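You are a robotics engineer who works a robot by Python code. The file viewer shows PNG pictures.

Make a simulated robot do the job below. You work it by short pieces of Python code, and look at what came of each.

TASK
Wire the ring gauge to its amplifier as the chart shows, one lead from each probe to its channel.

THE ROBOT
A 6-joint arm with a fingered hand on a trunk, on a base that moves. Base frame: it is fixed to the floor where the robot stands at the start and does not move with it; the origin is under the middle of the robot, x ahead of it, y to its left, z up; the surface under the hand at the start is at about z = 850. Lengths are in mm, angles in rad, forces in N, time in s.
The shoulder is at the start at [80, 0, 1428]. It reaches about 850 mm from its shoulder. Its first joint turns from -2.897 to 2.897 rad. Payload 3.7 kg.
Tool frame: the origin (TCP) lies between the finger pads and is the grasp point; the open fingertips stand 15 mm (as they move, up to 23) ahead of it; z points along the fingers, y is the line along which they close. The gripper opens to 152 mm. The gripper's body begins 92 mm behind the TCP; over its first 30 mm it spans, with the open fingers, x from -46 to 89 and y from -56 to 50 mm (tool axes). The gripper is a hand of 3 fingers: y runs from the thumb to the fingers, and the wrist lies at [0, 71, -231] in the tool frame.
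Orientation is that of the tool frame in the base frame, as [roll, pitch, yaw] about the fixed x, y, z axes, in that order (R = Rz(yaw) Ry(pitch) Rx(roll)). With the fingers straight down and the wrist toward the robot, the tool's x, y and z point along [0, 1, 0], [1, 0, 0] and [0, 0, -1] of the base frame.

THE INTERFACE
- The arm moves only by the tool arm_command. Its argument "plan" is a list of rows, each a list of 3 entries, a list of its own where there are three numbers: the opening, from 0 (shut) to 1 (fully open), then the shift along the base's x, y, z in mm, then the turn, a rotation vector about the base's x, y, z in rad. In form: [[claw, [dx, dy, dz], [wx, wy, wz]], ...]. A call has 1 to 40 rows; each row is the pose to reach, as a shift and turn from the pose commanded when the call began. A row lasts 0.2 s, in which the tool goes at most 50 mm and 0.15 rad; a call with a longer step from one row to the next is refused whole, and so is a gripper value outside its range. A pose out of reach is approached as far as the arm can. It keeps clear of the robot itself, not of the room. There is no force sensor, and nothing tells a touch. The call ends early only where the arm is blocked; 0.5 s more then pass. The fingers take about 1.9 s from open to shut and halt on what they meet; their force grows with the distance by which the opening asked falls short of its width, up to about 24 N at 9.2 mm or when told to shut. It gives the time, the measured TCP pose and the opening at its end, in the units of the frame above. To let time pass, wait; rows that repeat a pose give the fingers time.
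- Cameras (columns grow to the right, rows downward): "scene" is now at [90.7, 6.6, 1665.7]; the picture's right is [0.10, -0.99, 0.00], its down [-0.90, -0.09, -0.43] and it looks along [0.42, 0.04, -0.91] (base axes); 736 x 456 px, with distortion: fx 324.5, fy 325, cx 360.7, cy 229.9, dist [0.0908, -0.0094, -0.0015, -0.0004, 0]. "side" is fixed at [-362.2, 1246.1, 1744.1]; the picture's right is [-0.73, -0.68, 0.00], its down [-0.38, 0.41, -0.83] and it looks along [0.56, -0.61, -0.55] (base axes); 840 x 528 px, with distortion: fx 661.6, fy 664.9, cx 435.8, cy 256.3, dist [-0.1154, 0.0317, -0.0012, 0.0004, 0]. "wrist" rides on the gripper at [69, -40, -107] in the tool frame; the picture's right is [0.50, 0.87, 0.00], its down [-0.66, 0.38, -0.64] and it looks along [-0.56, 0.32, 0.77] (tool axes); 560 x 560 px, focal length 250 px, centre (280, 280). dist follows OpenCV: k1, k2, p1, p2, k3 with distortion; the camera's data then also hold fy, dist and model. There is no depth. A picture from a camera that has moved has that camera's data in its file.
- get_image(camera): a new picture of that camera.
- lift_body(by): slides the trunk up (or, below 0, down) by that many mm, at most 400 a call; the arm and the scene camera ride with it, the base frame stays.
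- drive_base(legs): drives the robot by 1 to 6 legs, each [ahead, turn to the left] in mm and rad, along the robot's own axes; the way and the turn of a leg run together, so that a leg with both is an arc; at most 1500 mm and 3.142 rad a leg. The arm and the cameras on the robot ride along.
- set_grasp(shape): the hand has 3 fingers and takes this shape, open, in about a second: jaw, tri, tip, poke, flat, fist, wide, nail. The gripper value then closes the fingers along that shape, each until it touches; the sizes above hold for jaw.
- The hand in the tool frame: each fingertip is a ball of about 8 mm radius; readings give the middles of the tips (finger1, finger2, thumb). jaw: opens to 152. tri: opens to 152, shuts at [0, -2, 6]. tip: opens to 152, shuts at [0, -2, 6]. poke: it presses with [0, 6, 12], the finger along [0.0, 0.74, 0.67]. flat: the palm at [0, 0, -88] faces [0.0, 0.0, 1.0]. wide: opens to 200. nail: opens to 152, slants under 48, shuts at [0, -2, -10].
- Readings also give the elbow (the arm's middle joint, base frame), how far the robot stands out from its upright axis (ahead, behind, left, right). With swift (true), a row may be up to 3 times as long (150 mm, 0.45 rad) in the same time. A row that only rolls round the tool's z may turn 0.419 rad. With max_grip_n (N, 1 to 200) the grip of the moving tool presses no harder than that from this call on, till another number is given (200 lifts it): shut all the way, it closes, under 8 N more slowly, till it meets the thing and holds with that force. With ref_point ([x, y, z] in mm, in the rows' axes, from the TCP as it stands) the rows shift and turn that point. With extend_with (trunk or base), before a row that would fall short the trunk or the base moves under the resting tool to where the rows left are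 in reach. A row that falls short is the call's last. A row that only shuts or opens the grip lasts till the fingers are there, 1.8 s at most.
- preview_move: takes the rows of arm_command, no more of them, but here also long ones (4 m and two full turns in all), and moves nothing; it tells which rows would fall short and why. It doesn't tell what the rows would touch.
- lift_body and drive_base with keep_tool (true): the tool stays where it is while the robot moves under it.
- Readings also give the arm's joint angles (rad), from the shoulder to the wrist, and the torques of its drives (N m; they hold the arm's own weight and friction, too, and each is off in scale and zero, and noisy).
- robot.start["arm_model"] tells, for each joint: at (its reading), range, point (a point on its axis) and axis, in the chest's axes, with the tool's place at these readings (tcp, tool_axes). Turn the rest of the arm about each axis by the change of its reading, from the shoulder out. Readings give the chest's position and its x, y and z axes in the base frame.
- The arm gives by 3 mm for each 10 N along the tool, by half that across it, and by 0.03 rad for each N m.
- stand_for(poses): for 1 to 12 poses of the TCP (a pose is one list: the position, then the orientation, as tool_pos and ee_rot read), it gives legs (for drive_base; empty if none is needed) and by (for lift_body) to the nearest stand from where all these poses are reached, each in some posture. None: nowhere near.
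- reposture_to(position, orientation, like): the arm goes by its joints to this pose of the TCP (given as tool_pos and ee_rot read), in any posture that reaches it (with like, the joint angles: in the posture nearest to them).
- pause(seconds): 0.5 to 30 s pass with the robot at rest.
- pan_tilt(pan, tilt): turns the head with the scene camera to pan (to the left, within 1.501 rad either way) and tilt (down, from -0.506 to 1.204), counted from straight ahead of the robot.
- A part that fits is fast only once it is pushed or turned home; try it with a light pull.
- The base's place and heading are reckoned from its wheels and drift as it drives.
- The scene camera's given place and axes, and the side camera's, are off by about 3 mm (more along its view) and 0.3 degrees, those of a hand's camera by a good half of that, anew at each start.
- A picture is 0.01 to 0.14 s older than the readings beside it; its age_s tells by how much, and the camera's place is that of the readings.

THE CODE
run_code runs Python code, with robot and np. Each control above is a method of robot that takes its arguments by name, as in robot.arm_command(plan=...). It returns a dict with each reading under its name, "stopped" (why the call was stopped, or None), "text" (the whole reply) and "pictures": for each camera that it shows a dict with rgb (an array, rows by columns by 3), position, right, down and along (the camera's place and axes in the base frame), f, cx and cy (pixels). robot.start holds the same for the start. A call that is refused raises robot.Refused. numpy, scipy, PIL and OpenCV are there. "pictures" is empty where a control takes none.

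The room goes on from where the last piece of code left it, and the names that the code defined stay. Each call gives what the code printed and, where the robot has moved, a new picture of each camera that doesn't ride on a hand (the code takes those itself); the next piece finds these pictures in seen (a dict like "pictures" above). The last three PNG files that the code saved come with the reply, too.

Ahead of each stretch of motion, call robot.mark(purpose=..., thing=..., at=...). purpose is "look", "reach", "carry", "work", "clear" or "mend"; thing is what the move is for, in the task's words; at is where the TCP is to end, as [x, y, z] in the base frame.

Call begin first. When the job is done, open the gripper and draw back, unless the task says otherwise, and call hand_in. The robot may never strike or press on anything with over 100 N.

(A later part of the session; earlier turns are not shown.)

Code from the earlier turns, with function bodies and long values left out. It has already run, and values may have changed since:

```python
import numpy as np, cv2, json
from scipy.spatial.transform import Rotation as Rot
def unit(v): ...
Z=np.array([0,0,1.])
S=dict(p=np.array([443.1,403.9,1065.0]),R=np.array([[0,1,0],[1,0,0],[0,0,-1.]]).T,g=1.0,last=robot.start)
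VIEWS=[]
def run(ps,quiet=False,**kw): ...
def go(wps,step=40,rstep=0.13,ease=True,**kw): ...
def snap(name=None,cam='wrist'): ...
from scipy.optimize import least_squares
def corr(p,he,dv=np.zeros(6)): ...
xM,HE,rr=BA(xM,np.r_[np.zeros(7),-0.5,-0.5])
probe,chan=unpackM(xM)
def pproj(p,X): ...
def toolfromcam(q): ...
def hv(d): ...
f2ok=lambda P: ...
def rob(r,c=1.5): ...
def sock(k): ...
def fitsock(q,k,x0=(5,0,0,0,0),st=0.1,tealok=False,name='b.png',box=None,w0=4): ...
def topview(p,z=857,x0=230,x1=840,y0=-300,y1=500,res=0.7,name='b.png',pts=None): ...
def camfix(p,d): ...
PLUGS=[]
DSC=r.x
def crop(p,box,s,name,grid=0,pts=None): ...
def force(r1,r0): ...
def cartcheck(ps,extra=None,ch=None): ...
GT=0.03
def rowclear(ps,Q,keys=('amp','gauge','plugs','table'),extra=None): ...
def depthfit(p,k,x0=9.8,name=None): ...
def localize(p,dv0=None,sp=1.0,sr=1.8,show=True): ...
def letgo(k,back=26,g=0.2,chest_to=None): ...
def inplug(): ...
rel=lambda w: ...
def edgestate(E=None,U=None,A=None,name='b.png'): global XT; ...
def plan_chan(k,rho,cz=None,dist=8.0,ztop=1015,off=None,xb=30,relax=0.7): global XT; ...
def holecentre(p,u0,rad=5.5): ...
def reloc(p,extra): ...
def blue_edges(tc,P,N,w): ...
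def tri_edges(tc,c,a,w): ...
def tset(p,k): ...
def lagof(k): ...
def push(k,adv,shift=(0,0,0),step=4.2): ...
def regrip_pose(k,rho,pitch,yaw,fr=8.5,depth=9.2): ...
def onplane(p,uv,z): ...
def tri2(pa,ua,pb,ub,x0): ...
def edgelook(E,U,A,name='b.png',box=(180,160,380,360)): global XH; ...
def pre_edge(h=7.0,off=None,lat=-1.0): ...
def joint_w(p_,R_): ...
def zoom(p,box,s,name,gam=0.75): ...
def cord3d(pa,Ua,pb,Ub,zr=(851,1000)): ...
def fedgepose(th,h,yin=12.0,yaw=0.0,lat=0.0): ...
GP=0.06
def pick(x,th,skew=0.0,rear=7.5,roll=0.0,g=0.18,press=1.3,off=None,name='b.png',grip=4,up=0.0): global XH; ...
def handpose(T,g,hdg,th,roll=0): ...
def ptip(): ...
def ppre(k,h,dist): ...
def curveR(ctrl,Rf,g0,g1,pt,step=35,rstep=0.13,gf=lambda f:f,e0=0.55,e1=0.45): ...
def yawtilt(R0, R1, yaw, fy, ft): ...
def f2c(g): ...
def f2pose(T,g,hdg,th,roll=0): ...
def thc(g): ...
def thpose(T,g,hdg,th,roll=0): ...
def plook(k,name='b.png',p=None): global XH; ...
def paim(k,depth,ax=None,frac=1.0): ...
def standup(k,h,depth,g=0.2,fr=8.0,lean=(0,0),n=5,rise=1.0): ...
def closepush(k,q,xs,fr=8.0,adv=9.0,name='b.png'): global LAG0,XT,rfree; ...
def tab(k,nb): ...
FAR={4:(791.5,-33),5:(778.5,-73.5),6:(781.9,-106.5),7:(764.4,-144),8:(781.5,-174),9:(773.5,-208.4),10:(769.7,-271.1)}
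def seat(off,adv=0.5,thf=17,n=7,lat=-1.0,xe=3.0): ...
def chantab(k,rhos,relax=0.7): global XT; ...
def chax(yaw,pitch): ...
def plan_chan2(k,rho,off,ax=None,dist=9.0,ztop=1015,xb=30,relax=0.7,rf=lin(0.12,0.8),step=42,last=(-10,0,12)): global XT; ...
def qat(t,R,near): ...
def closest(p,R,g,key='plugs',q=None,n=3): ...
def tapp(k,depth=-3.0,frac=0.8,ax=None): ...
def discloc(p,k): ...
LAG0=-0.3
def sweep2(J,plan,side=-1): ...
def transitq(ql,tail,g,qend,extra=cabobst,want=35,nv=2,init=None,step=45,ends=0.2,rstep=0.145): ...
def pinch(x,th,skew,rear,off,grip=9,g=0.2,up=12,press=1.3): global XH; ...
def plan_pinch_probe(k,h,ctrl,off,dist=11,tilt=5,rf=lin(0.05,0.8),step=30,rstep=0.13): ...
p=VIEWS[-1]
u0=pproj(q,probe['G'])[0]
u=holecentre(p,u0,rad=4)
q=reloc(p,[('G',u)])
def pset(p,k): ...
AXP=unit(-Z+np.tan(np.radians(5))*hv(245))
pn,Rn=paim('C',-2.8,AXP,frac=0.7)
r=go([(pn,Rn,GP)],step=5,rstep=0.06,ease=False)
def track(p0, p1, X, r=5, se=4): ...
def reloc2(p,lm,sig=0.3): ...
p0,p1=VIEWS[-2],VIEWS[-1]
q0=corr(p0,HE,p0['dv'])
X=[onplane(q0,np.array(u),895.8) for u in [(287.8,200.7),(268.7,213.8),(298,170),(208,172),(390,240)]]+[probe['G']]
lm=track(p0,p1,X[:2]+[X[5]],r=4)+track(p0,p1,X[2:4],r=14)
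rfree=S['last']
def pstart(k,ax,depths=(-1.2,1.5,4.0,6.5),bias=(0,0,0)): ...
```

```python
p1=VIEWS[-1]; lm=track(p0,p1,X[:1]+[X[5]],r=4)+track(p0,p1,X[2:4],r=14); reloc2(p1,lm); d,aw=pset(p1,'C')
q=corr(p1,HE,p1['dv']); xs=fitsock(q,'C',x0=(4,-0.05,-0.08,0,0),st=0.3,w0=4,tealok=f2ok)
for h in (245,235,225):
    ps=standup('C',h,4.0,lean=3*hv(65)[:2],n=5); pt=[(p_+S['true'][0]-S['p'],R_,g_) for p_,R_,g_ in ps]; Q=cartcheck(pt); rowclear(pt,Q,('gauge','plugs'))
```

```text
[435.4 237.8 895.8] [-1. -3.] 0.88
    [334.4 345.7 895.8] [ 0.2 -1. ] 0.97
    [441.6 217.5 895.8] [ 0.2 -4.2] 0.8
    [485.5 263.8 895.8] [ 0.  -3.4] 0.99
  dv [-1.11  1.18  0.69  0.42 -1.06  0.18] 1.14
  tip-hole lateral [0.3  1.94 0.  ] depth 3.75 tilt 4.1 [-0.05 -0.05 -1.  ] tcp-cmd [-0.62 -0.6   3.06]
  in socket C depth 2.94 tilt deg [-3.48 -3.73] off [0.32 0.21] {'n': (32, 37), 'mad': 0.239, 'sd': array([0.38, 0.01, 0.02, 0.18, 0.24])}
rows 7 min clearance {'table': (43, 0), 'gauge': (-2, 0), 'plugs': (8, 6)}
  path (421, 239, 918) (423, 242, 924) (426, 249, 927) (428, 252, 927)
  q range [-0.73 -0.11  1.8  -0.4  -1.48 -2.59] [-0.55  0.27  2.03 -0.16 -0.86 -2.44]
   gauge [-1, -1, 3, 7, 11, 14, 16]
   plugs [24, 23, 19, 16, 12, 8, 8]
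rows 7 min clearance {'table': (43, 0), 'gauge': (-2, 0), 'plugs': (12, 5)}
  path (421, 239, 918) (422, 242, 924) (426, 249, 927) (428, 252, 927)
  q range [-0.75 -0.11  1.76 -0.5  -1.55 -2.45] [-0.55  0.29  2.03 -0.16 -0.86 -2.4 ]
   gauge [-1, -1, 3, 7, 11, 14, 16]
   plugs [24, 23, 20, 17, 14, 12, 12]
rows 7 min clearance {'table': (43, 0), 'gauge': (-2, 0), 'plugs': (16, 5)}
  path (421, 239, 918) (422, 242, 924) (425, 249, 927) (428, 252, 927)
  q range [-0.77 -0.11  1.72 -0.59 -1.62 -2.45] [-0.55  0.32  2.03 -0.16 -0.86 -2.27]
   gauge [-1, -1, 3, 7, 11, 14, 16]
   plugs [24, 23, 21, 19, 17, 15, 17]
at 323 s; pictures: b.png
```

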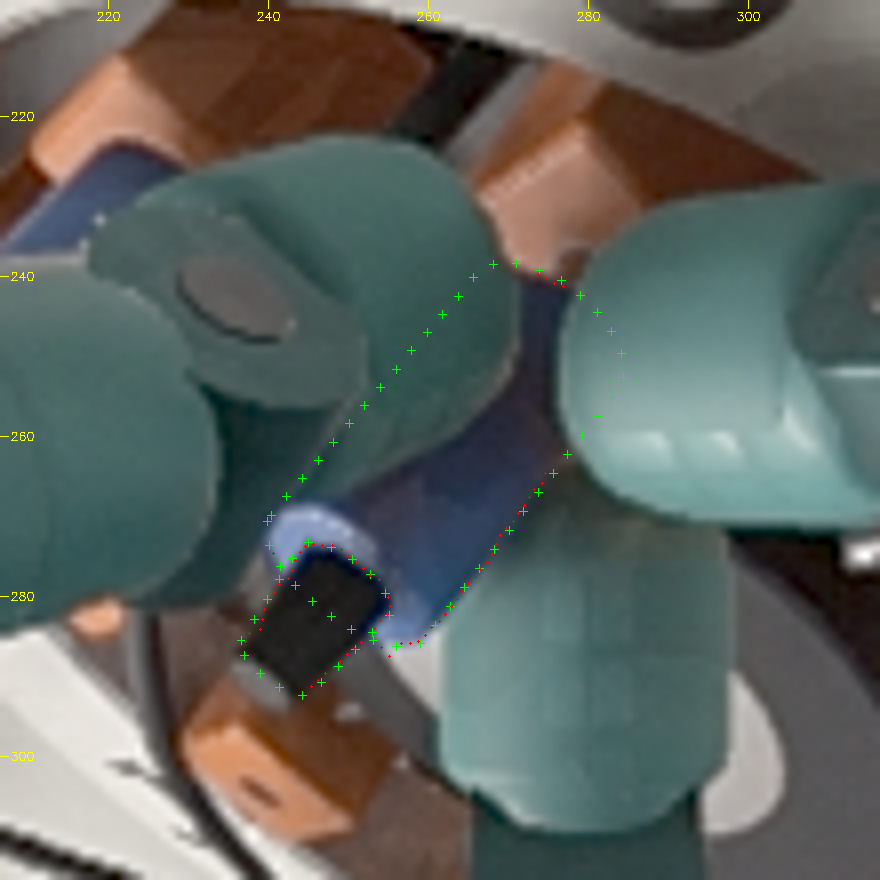

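```python
tp,tR=S['true']; tipw=probe['C']-Z*1.5; dR=Rot.from_rotvec(np.cross(-Z,hv(245))*np.radians(4)).as_matrix()
pn=S['p']+(dR@(tp-tipw)+tipw-tp); Rn=dR@S['R']
r=run([(pn-Z*0.5,Rn,GP),(pn-Z*2.5,Rn,GP)]); print(force(r,rfree),r['fingertips'])
d,aw=plook('C',name=None if False else 'a.png'); p1=VIEWS[-1]; lm=track(p0,p1,X[:1]+[X[5]],r=4,se=5)+track(p0,p1,X[2:4],r=14,se=5); reloc2(p1,lm); d,aw=pset(p1,'C')
q=corr(p1,HE,p1['dv']); xs=fitsock(q,'C',x0=(4,-0.06,-0.12,0,0),st=0.3,w0=4,tealok=f2ok)
```

```text
t 324.2 tcp [424.3 239.9 916.7] err [ 1.28 -1.36  3.96] rot mrad [ 7.01 -7.85 -0.17] gap 13.3 q [-0.58 -0.07  2.01 -0.2  -0.93 -2.45] chest 1384.1 stopped None
[  5.08   4.43 -11.74] [[1.8, 0.4, 0.3], [-11.8, 5.7, 5.6], [-0.4, -14.1, 4.1]]
  plug [ 3.75 -0.3  -4.99] [-1.81  2.12] (19, 37) 0.091 | at tip plane: t -15.9 s -0.1 from rear 5.7 tilt to z 37.2
  loc: none
  inplug [3.6 5.1] tip-hole lateral [0.18 0.68 0.  ] depth 5.23 tilt 9.6 [-0.08 -0.14 -0.99] tcp-cmd [-0.41 -0.97  4.04]
    [435.4 237.8 895.8] [-3.   0.4] 0.82
    [334.4 345.7 895.8] [-0.2 -0.2] 0.98
    [441.6 217.5 895.8] [ 0.2 -1.4] 0.81
    [485.5 263.8 895.8] [ 0.2 -1.2] 0.99
  dv [-0.24  0.48  0.31 -0.27 -0.98  0.93] 0.18
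  tip-hole lateral [-0.07  1.11  0.  ] depth 4.97 tilt 9.6 [-0.08 -0.14 -0.99] tcp-cmd [-0.67 -0.53  4.3 ]
  in socket C depth 4.58 tilt deg [ -5.18 -10.57] off [0.2  0.07] {'n': (20, 37), 'mad': 0.124, 'sd': array([0.36, 0.01, 0.03, 0.2 , 0.25])}
at 324 s; pictures: scene, side, c.png, a.png, b.png
```

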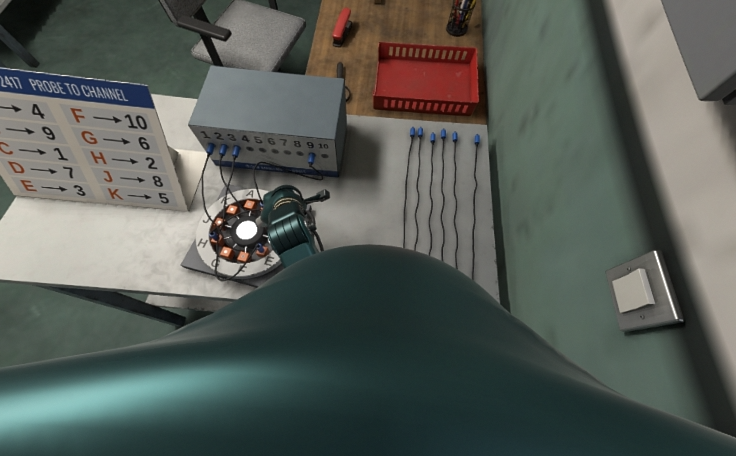

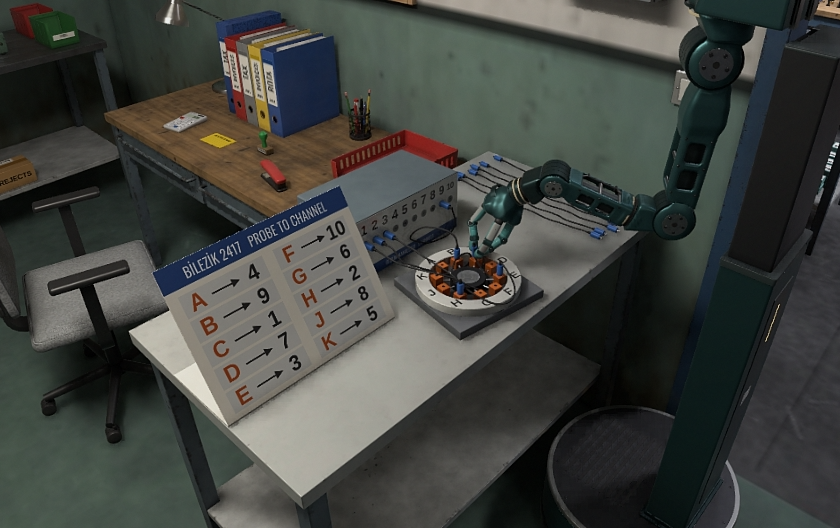

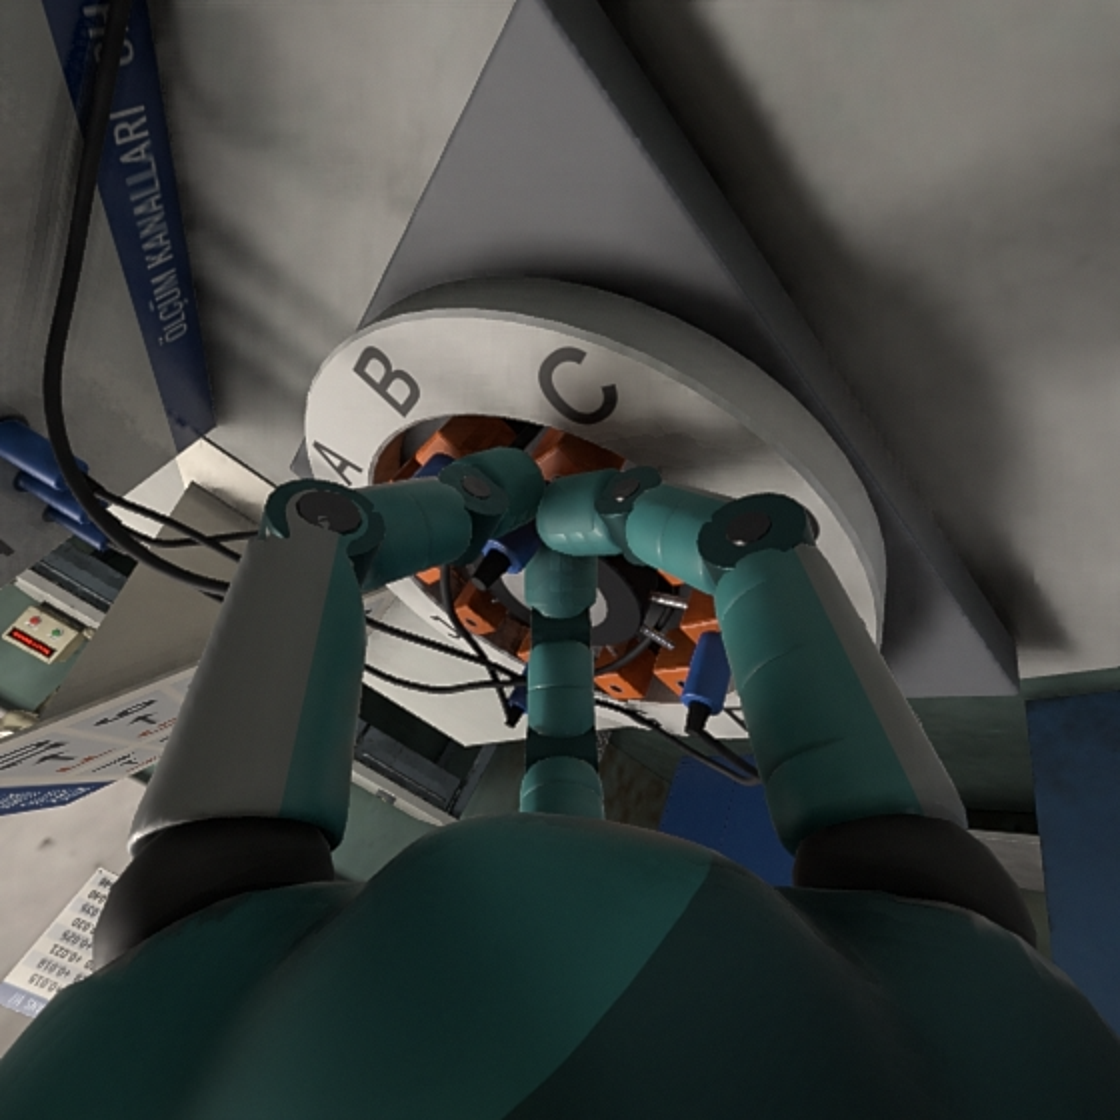

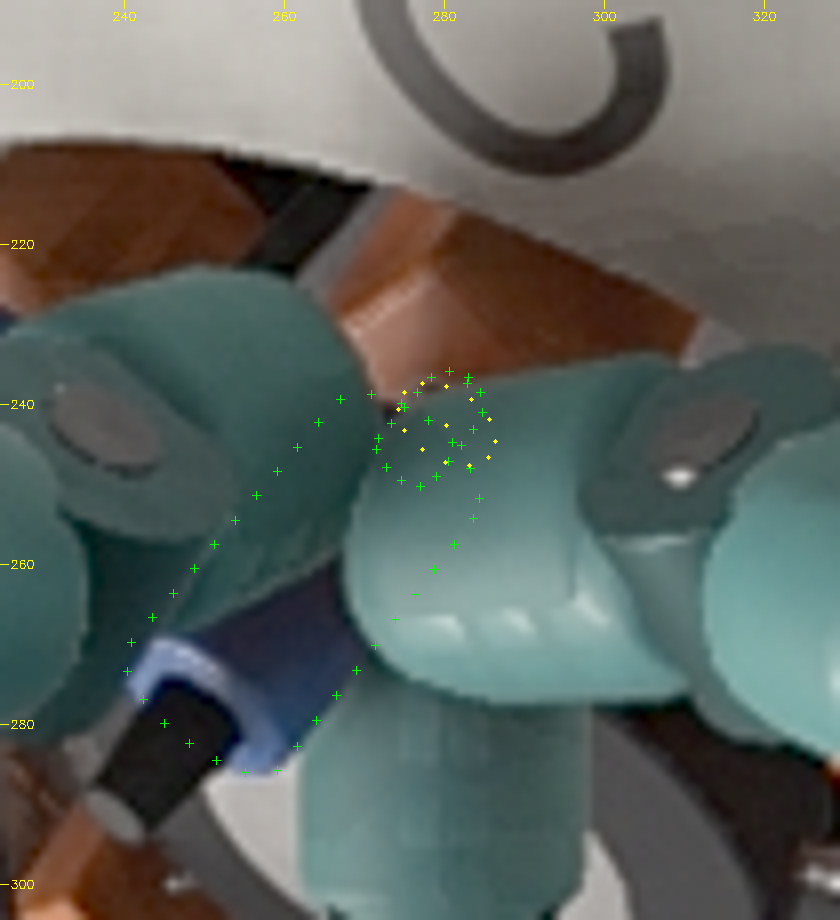

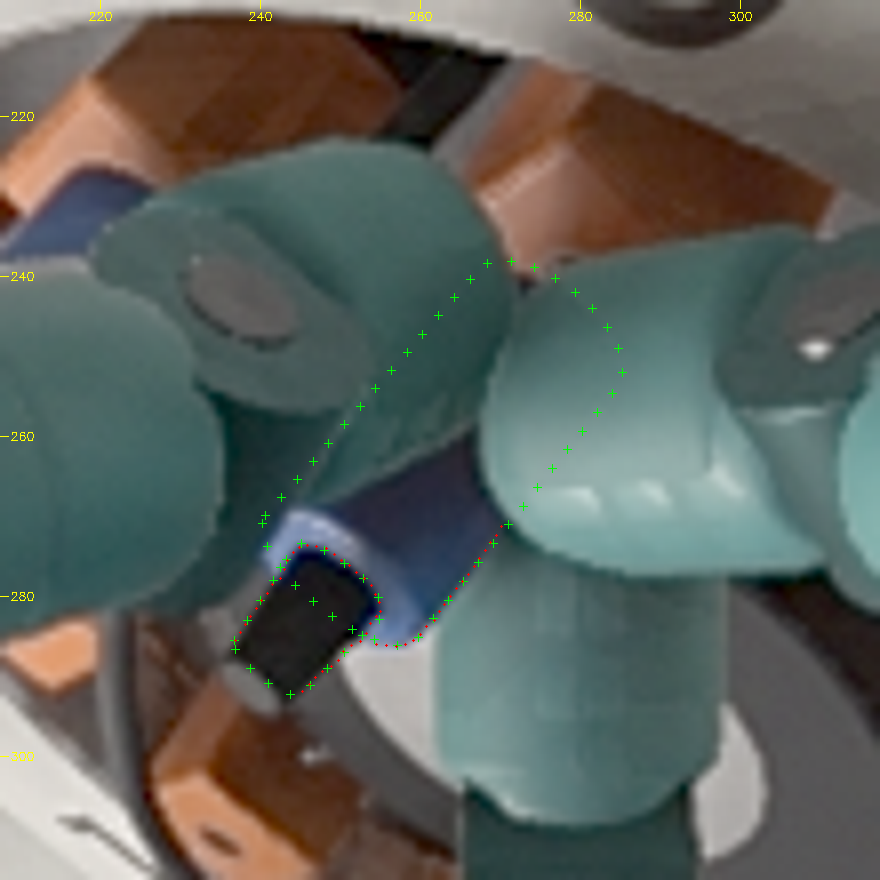

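```python
ps=standup('C',238,4.6,lean=3.5*hv(65)[:2],n=4,rise=2.8,fr=9.0)
pt=[(p_+[-0.7,-0.5,0.7],R_,g_) for p_,R_,g_ in ps]; Q=cartcheck(pt); rowclear(pt,Q,('gauge','plugs'))
robot.mark(purpose='reach',thing='plug standing in probe C',at=ps[-1][0].tolist())
r=run(ps); print(r['fingertips'])
p=snap('c.png'); q=localize(p); xs=fitsock(q,'C',x0=(4.5,-0.05,-0.12,0,0),st=0.3,w0=6)
```

```text
rows 6 min clearance {'table': (42, 0), 'gauge': (-3, 0), 'plugs': (10, 4)}
  path (422, 240, 916) (423, 244, 921) (428, 253, 924)
  q range [-0.74 -0.07  1.76 -0.47 -1.51 -2.46] [-0.58  0.28  2.02 -0.21 -0.95 -2.44]
   gauge [-3, -2, 2, 6, 10, 12]
   plugs [23, 21, 17, 13, 10, 10]
t 325.8 tcp [431.3 254.8 923.7] err [2.02 0.95 0.43] rot mrad [-3.05 -1.49 -0.29] gap 29.3 q [-0.74  0.28  1.76 -0.47 -1.51 -2.46] chest 1385.2 stopped None
[[19.8, 12.5, 6.3], [-19.7, 11.3, 6.4], [-0.4, -23.8, 5.6]]
  loc ['A'] dv [-0.23  1.16  1.19  1.05  0.11  0.1 ] maxres 0.05
  in socket C depth 2.58 tilt deg [-5.18 -6.07] off [ 0.09 -0.45] {'n': (75, 32), 'mad': 0.183, 'sd': array([0.42, 0.  , 0.01, 0.1 , 0.2 ])}
at 326 s; pictures: scene, side, c.png, b.png
```

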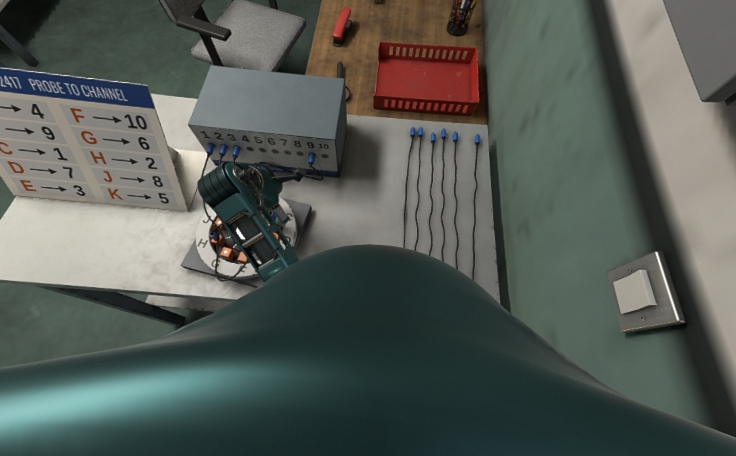

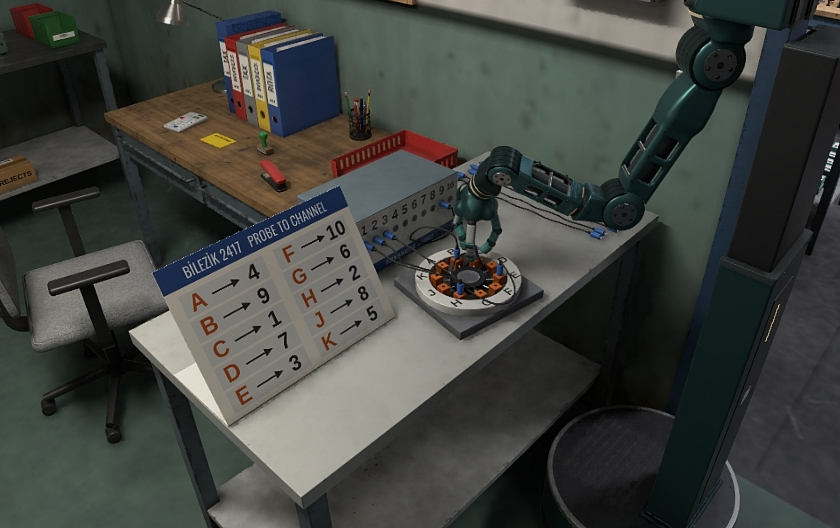

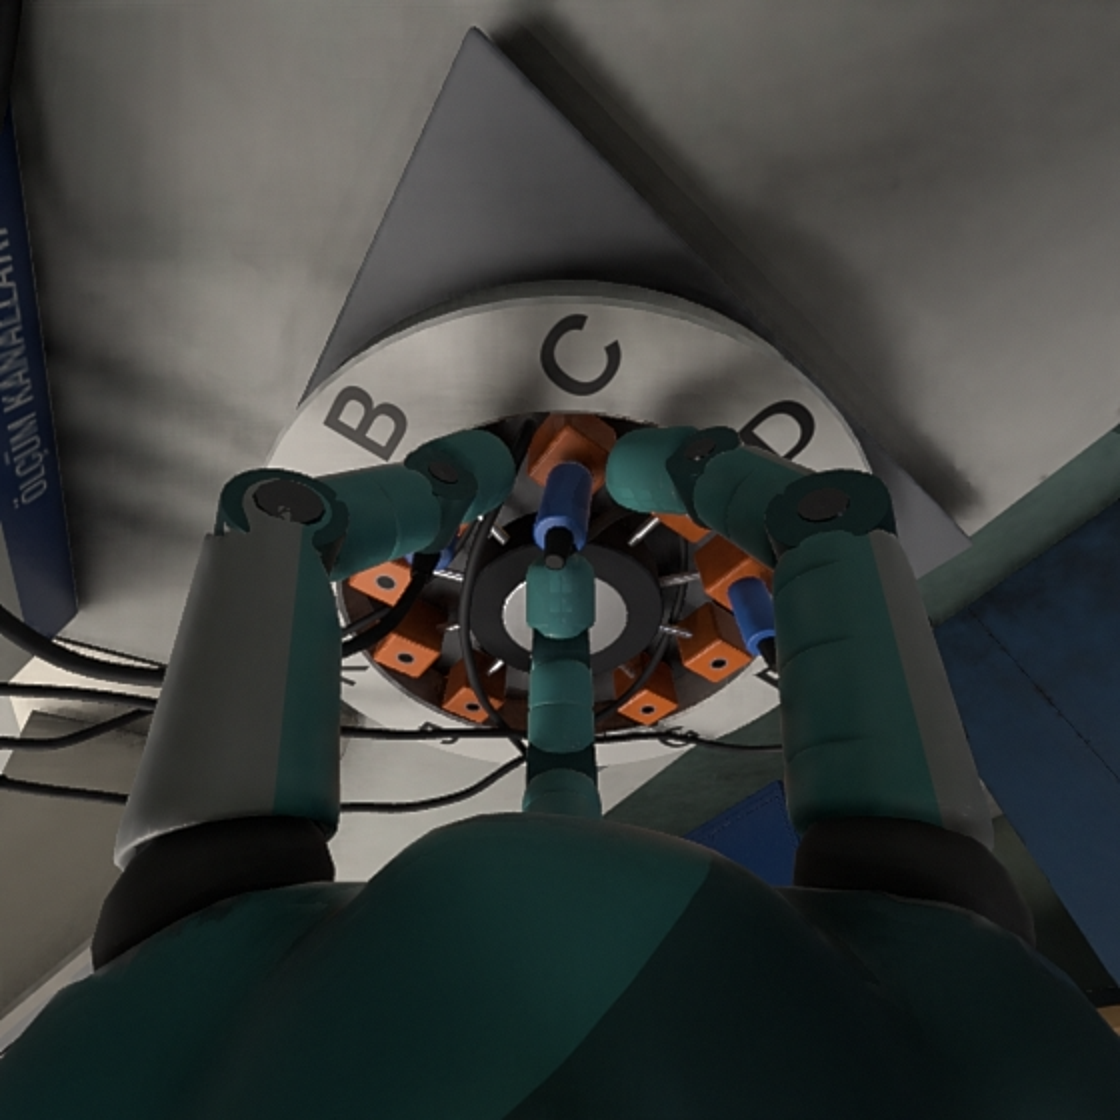

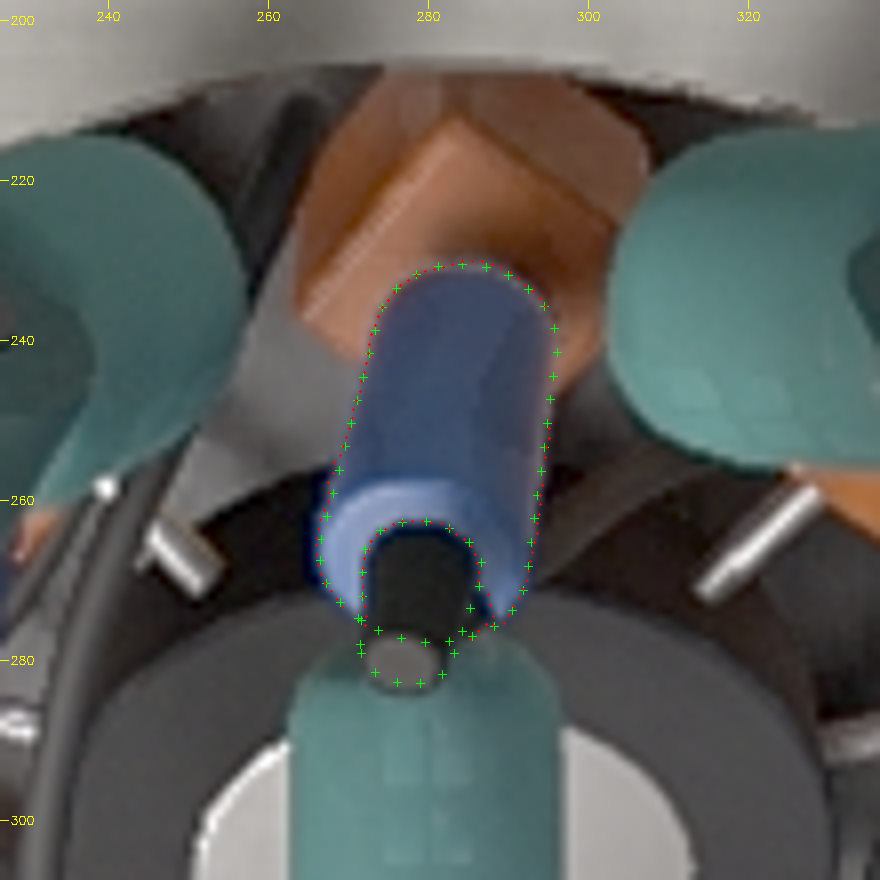

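```python
def moreholes(p,keys,rad=4.5,tol=1.5):
    q=corr(p,HE,p['dv']); ex=[]
    for k in keys:
        if k in [j for j,_ in p['ob']]: continue
        u0=pproj(q,sock(k)[0])[0]; u=holecentre(p,u0,rad=rad); print('   ',k,u0.round(1),(u-u0).round(2))
        if np.linalg.norm(u-u0)<tol: ex.append((k,u))
    return reloc(p,ex)
q=moreholes(p,'KJGF'); xs=fitsock(q,'C',x0=xs,st=0.3,w0=2,name=None)
closepush('C',q,xs,fr=8.0,adv=11.0)
```

```text
K [202.4 328.6] [-0.01 -0.07]
    J [235.9 353. ] [ 0.25 -0.12]
    G [323.3 354.1] [0.18 0.31]
    F [358.5 331. ] [0.34 0.37]
  reloc [-0.29  1.33  0.84  1.97 -1.05  0.59] 0.19573762437761388
  in socket C depth 2.58 tilt deg [-5.22 -5.9 ] off [ 0.22 -0.33] {'n': (77, 33), 'mad': 0.185, 'sd': array([0.42, 0.  , 0.01, 0.1 , 0.2 ])}
t 327.9 tcp [427.7 249.3 919.6] err [ 0.97 -0.76  5.91] rot mrad [ 3.77 -6.73  1.69] gap 12.0 q [-0.74  0.27  1.76 -0.47 -1.49 -2.46] chest 1385.8 stopped None
  force [  1.15   1.05 -10.87] lag 5.5 [[9.5, 4.6, 3.5], [-10.9, 6.3, 5.4], [0.4, -14.0, 6.0]]
  loc: none
  tripod centre [-0.97 -1.05] (tips [-1.19 -1.63] ) from rear 7.1 tilt to f1 2.6 side -1.5 tip [-0.2   0.21 33.12] [24, 25, 20] mad 0.17 score 59 rim res 0.04
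  tip-hole lateral [-0.16 -0.12  0.  ] depth 10.29 tilt 2.8 deg [-0.04 -0.02 -1.  ] | tcp-cmd [ 0.34 -0.34  4.92]
  socket C depth 10.10 tilt [-2.96 -1.22] off [0.06 0.02] [25, 22, 19] mad 0.15
at 328 s; pictures: scene, side, b.png
```

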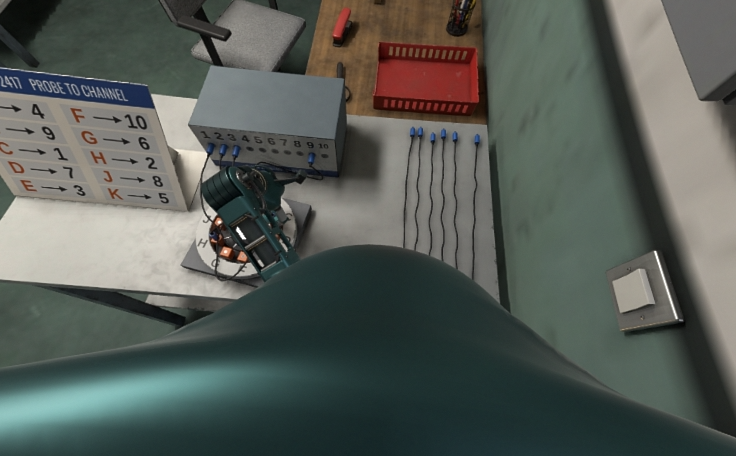

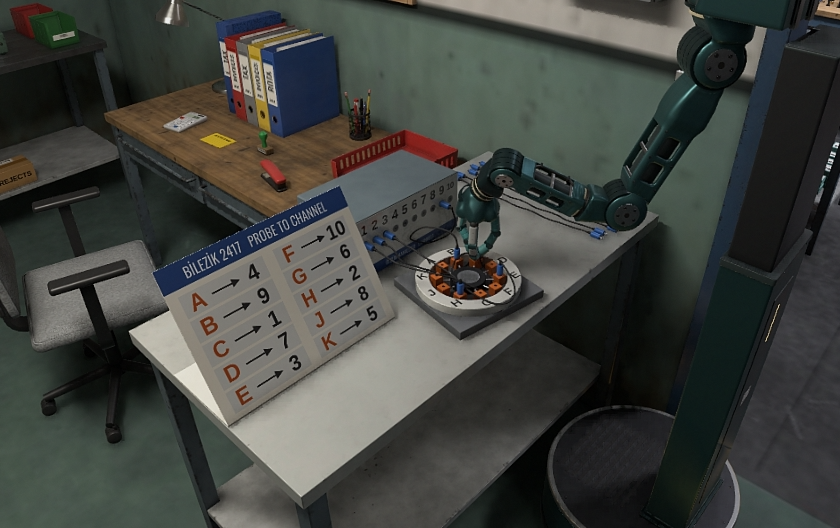

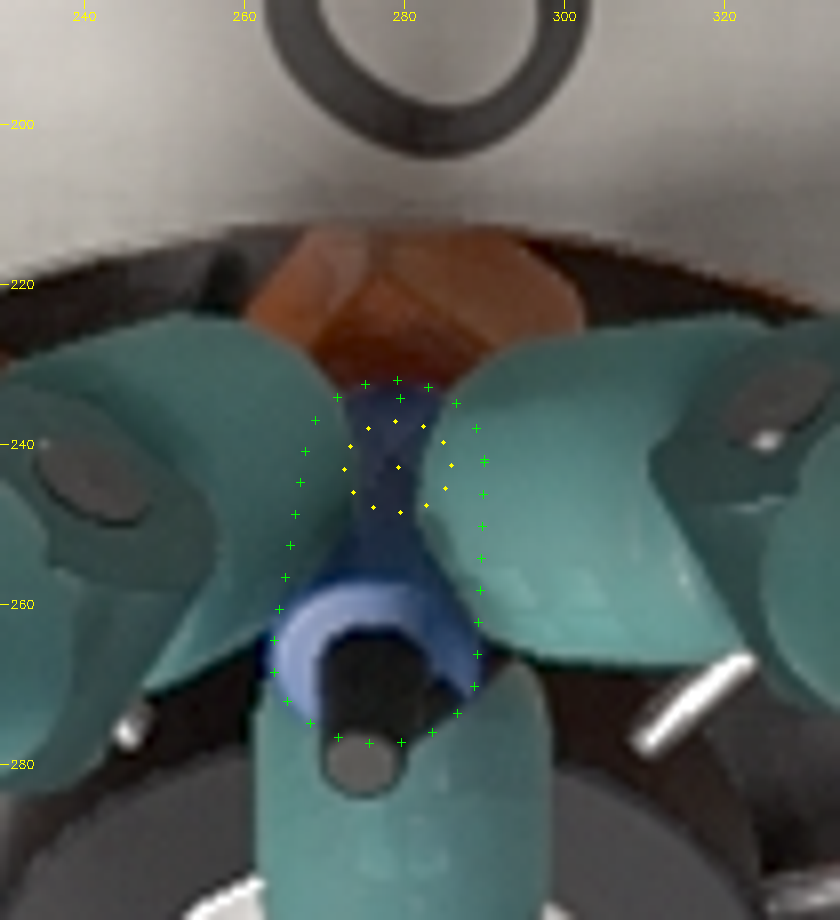

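```python
p=VIEWS[-1]; q=moreholes(p,'AKJGF',tol=2.5); tset(p,'C'); depthfit(p,'C',x0=9.4)
print(LAG0)
def presspull(k,extra,pull,holes='',name='b.png'):
    c,ax=sock(k); lag=lagof(k)-LAG0; p0=S['p'].copy(); R=S['R']; back=lag+pull
    r=run([(p0+ax*extra,R,GT),(p0+ax*extra,R,GT),(p0-ax*back*0.5,R,GT),(p0-ax*back,R,GT)]); print('  force',force(r,rfree),'lag %.1f'%(lagof(k)-LAG0))
    p=snap(); localize(p)
    if holes: moreholes(p,holes,tol=2.5)
    crop(p,(230,185,335,300),6,name,20); return depthfit(p,k,x0=9.4)
presspull('C',2.5,2.0,'AKJGF')
```

```text
A [185.5 297.8] [-1.69 -0.24]
    K [196.3 334.9] [ 0.58 -0.62]
    J [230.7 359. ] [ 2.56 -2.03]
    G [319.1 360.7] [ 0.49 -0.59]
    F [354.5 338.2] [ 0.57 -0.55]
  reloc [ 0.18  0.28  0.13  0.81  0.61 -0.93] 2.2469604685470017
  tip-hole lateral [0.   0.31 0.  ] depth 10.08 tilt 2.8 deg [-0.04 -0.02 -1.  ] | tcp-cmd [0.52 0.06 5.13]
  socket C depth 9.24 tilt [-3.57 -1.18] off [0.08 0.04] [26, 25, 19] mad 0.14
0.42594097233029515
t 329.7 tcp [427.1 249.8 919.3] err [ 0.37 -0.26 -1.87] rot mrad [-1.94  1.66 -0.3 ] gap 11.1 q [-0.74  0.27  1.76 -0.47 -1.5  -2.46] chest 1385.1 stopped None
  force [-1.23  1.28  6.05] lag -2.3
  loc: none
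    A [184.6 296.8] [-2.45 -0.17]
    K [195.6 334. ] [ 1.05 -0.51]
    J [230.1 357.9] [ 2.81 -1.44]
    G [318.1 358.9] [ 1.31 -0.34]
    F [353.2 336.2] [ 1.57 -0.58]
  reloc [ 0.45  0.95 -0.27  0.57  0.51 -1.46] 3.5523054825663394
  socket C depth 9.56 tilt [-2.69 -2.3 ] off [0.05 0.02] [30, 35, 20] mad 0.18
at 330 s; pictures: scene, side, b.png
```

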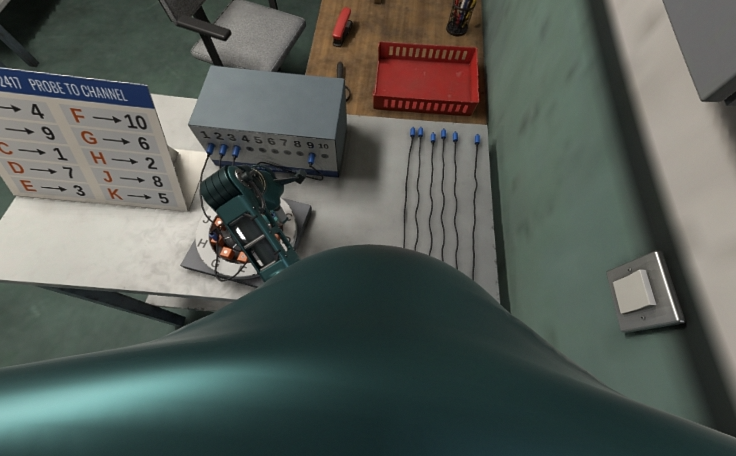

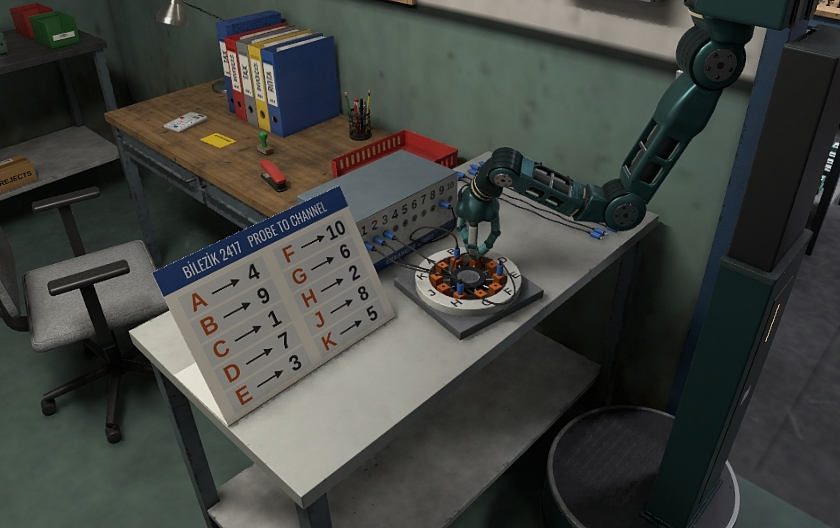

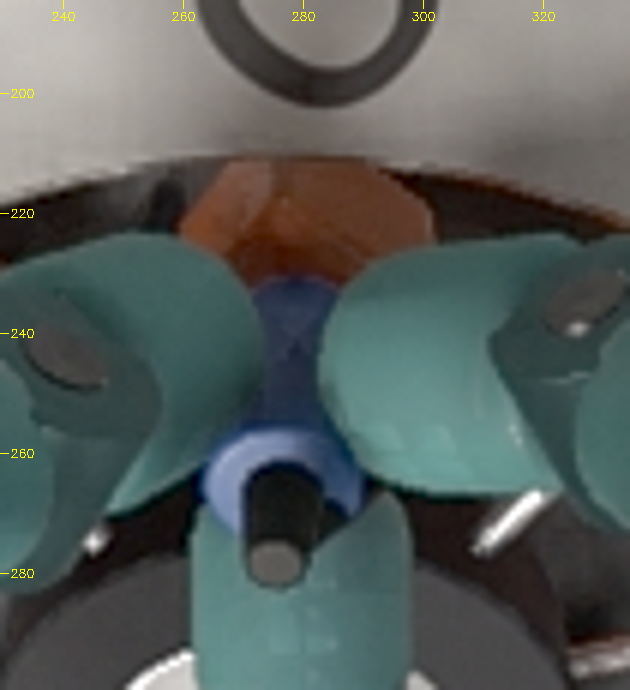

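```python
r=run(letgo('C',back=32),max_grip_n=6); PLUGS.append('C')
p=snap('c.png'); q=localize(p); q=moreholes(p,'KGF',tol=2.5); xs=fitsock(q,'C',x0=(9.4,0,0,0,0),st=0.1,w0=3); fitsock(q,'E',x0=(9.4,0,0,0,0),st=0.1,w0=3,name=None)
sc=camfix(snap(cam='scene'),DSC); topview(sc,z=857,x0=640,x1=840,y0=-300,y1=40,res=0.35,name='a.png',pts=[np.r_[FAR[n],857] for n in FAR])
```

```text
t 331.5 tcp [426.2 250.  951. ] err [-0.53 -0.06 -0.56] rot mrad [-0.94  1.63 -0.3 ] gap 31.0 q [-0.74  0.3   1.84 -0.47 -1.6  -2.51] chest 1385.2 stopped None
  loc: none
    K [203.1 305.4] [0.45 0.04]
    G [313.9 331.2] [ 0.22 -0.18]
    F [345.3 308.2] [ 0.14 -0.15]
  reloc [ 0.33 -0.15  0.32 -0.05  0.38 -0.59] 0.06603618374532516
  in socket C depth 8.47 tilt deg [-2.25 -2.3 ] off [0.26 0.02] {'n': (68, 26), 'mad': 0.121, 'sd': array([0.53, 0.  , 0.01, 0.11, 0.2 ])}
  in socket E depth 8.59 tilt deg [-0.67  0.18] off [0.09 0.  ] {'n': (66, 27), 'mad': 0.158, 'sd': array([0.39, 0.01, 0.01, 0.2 , 0.16])}
at 332 s; pictures: scene, side, c.png, b.png, a.png
```

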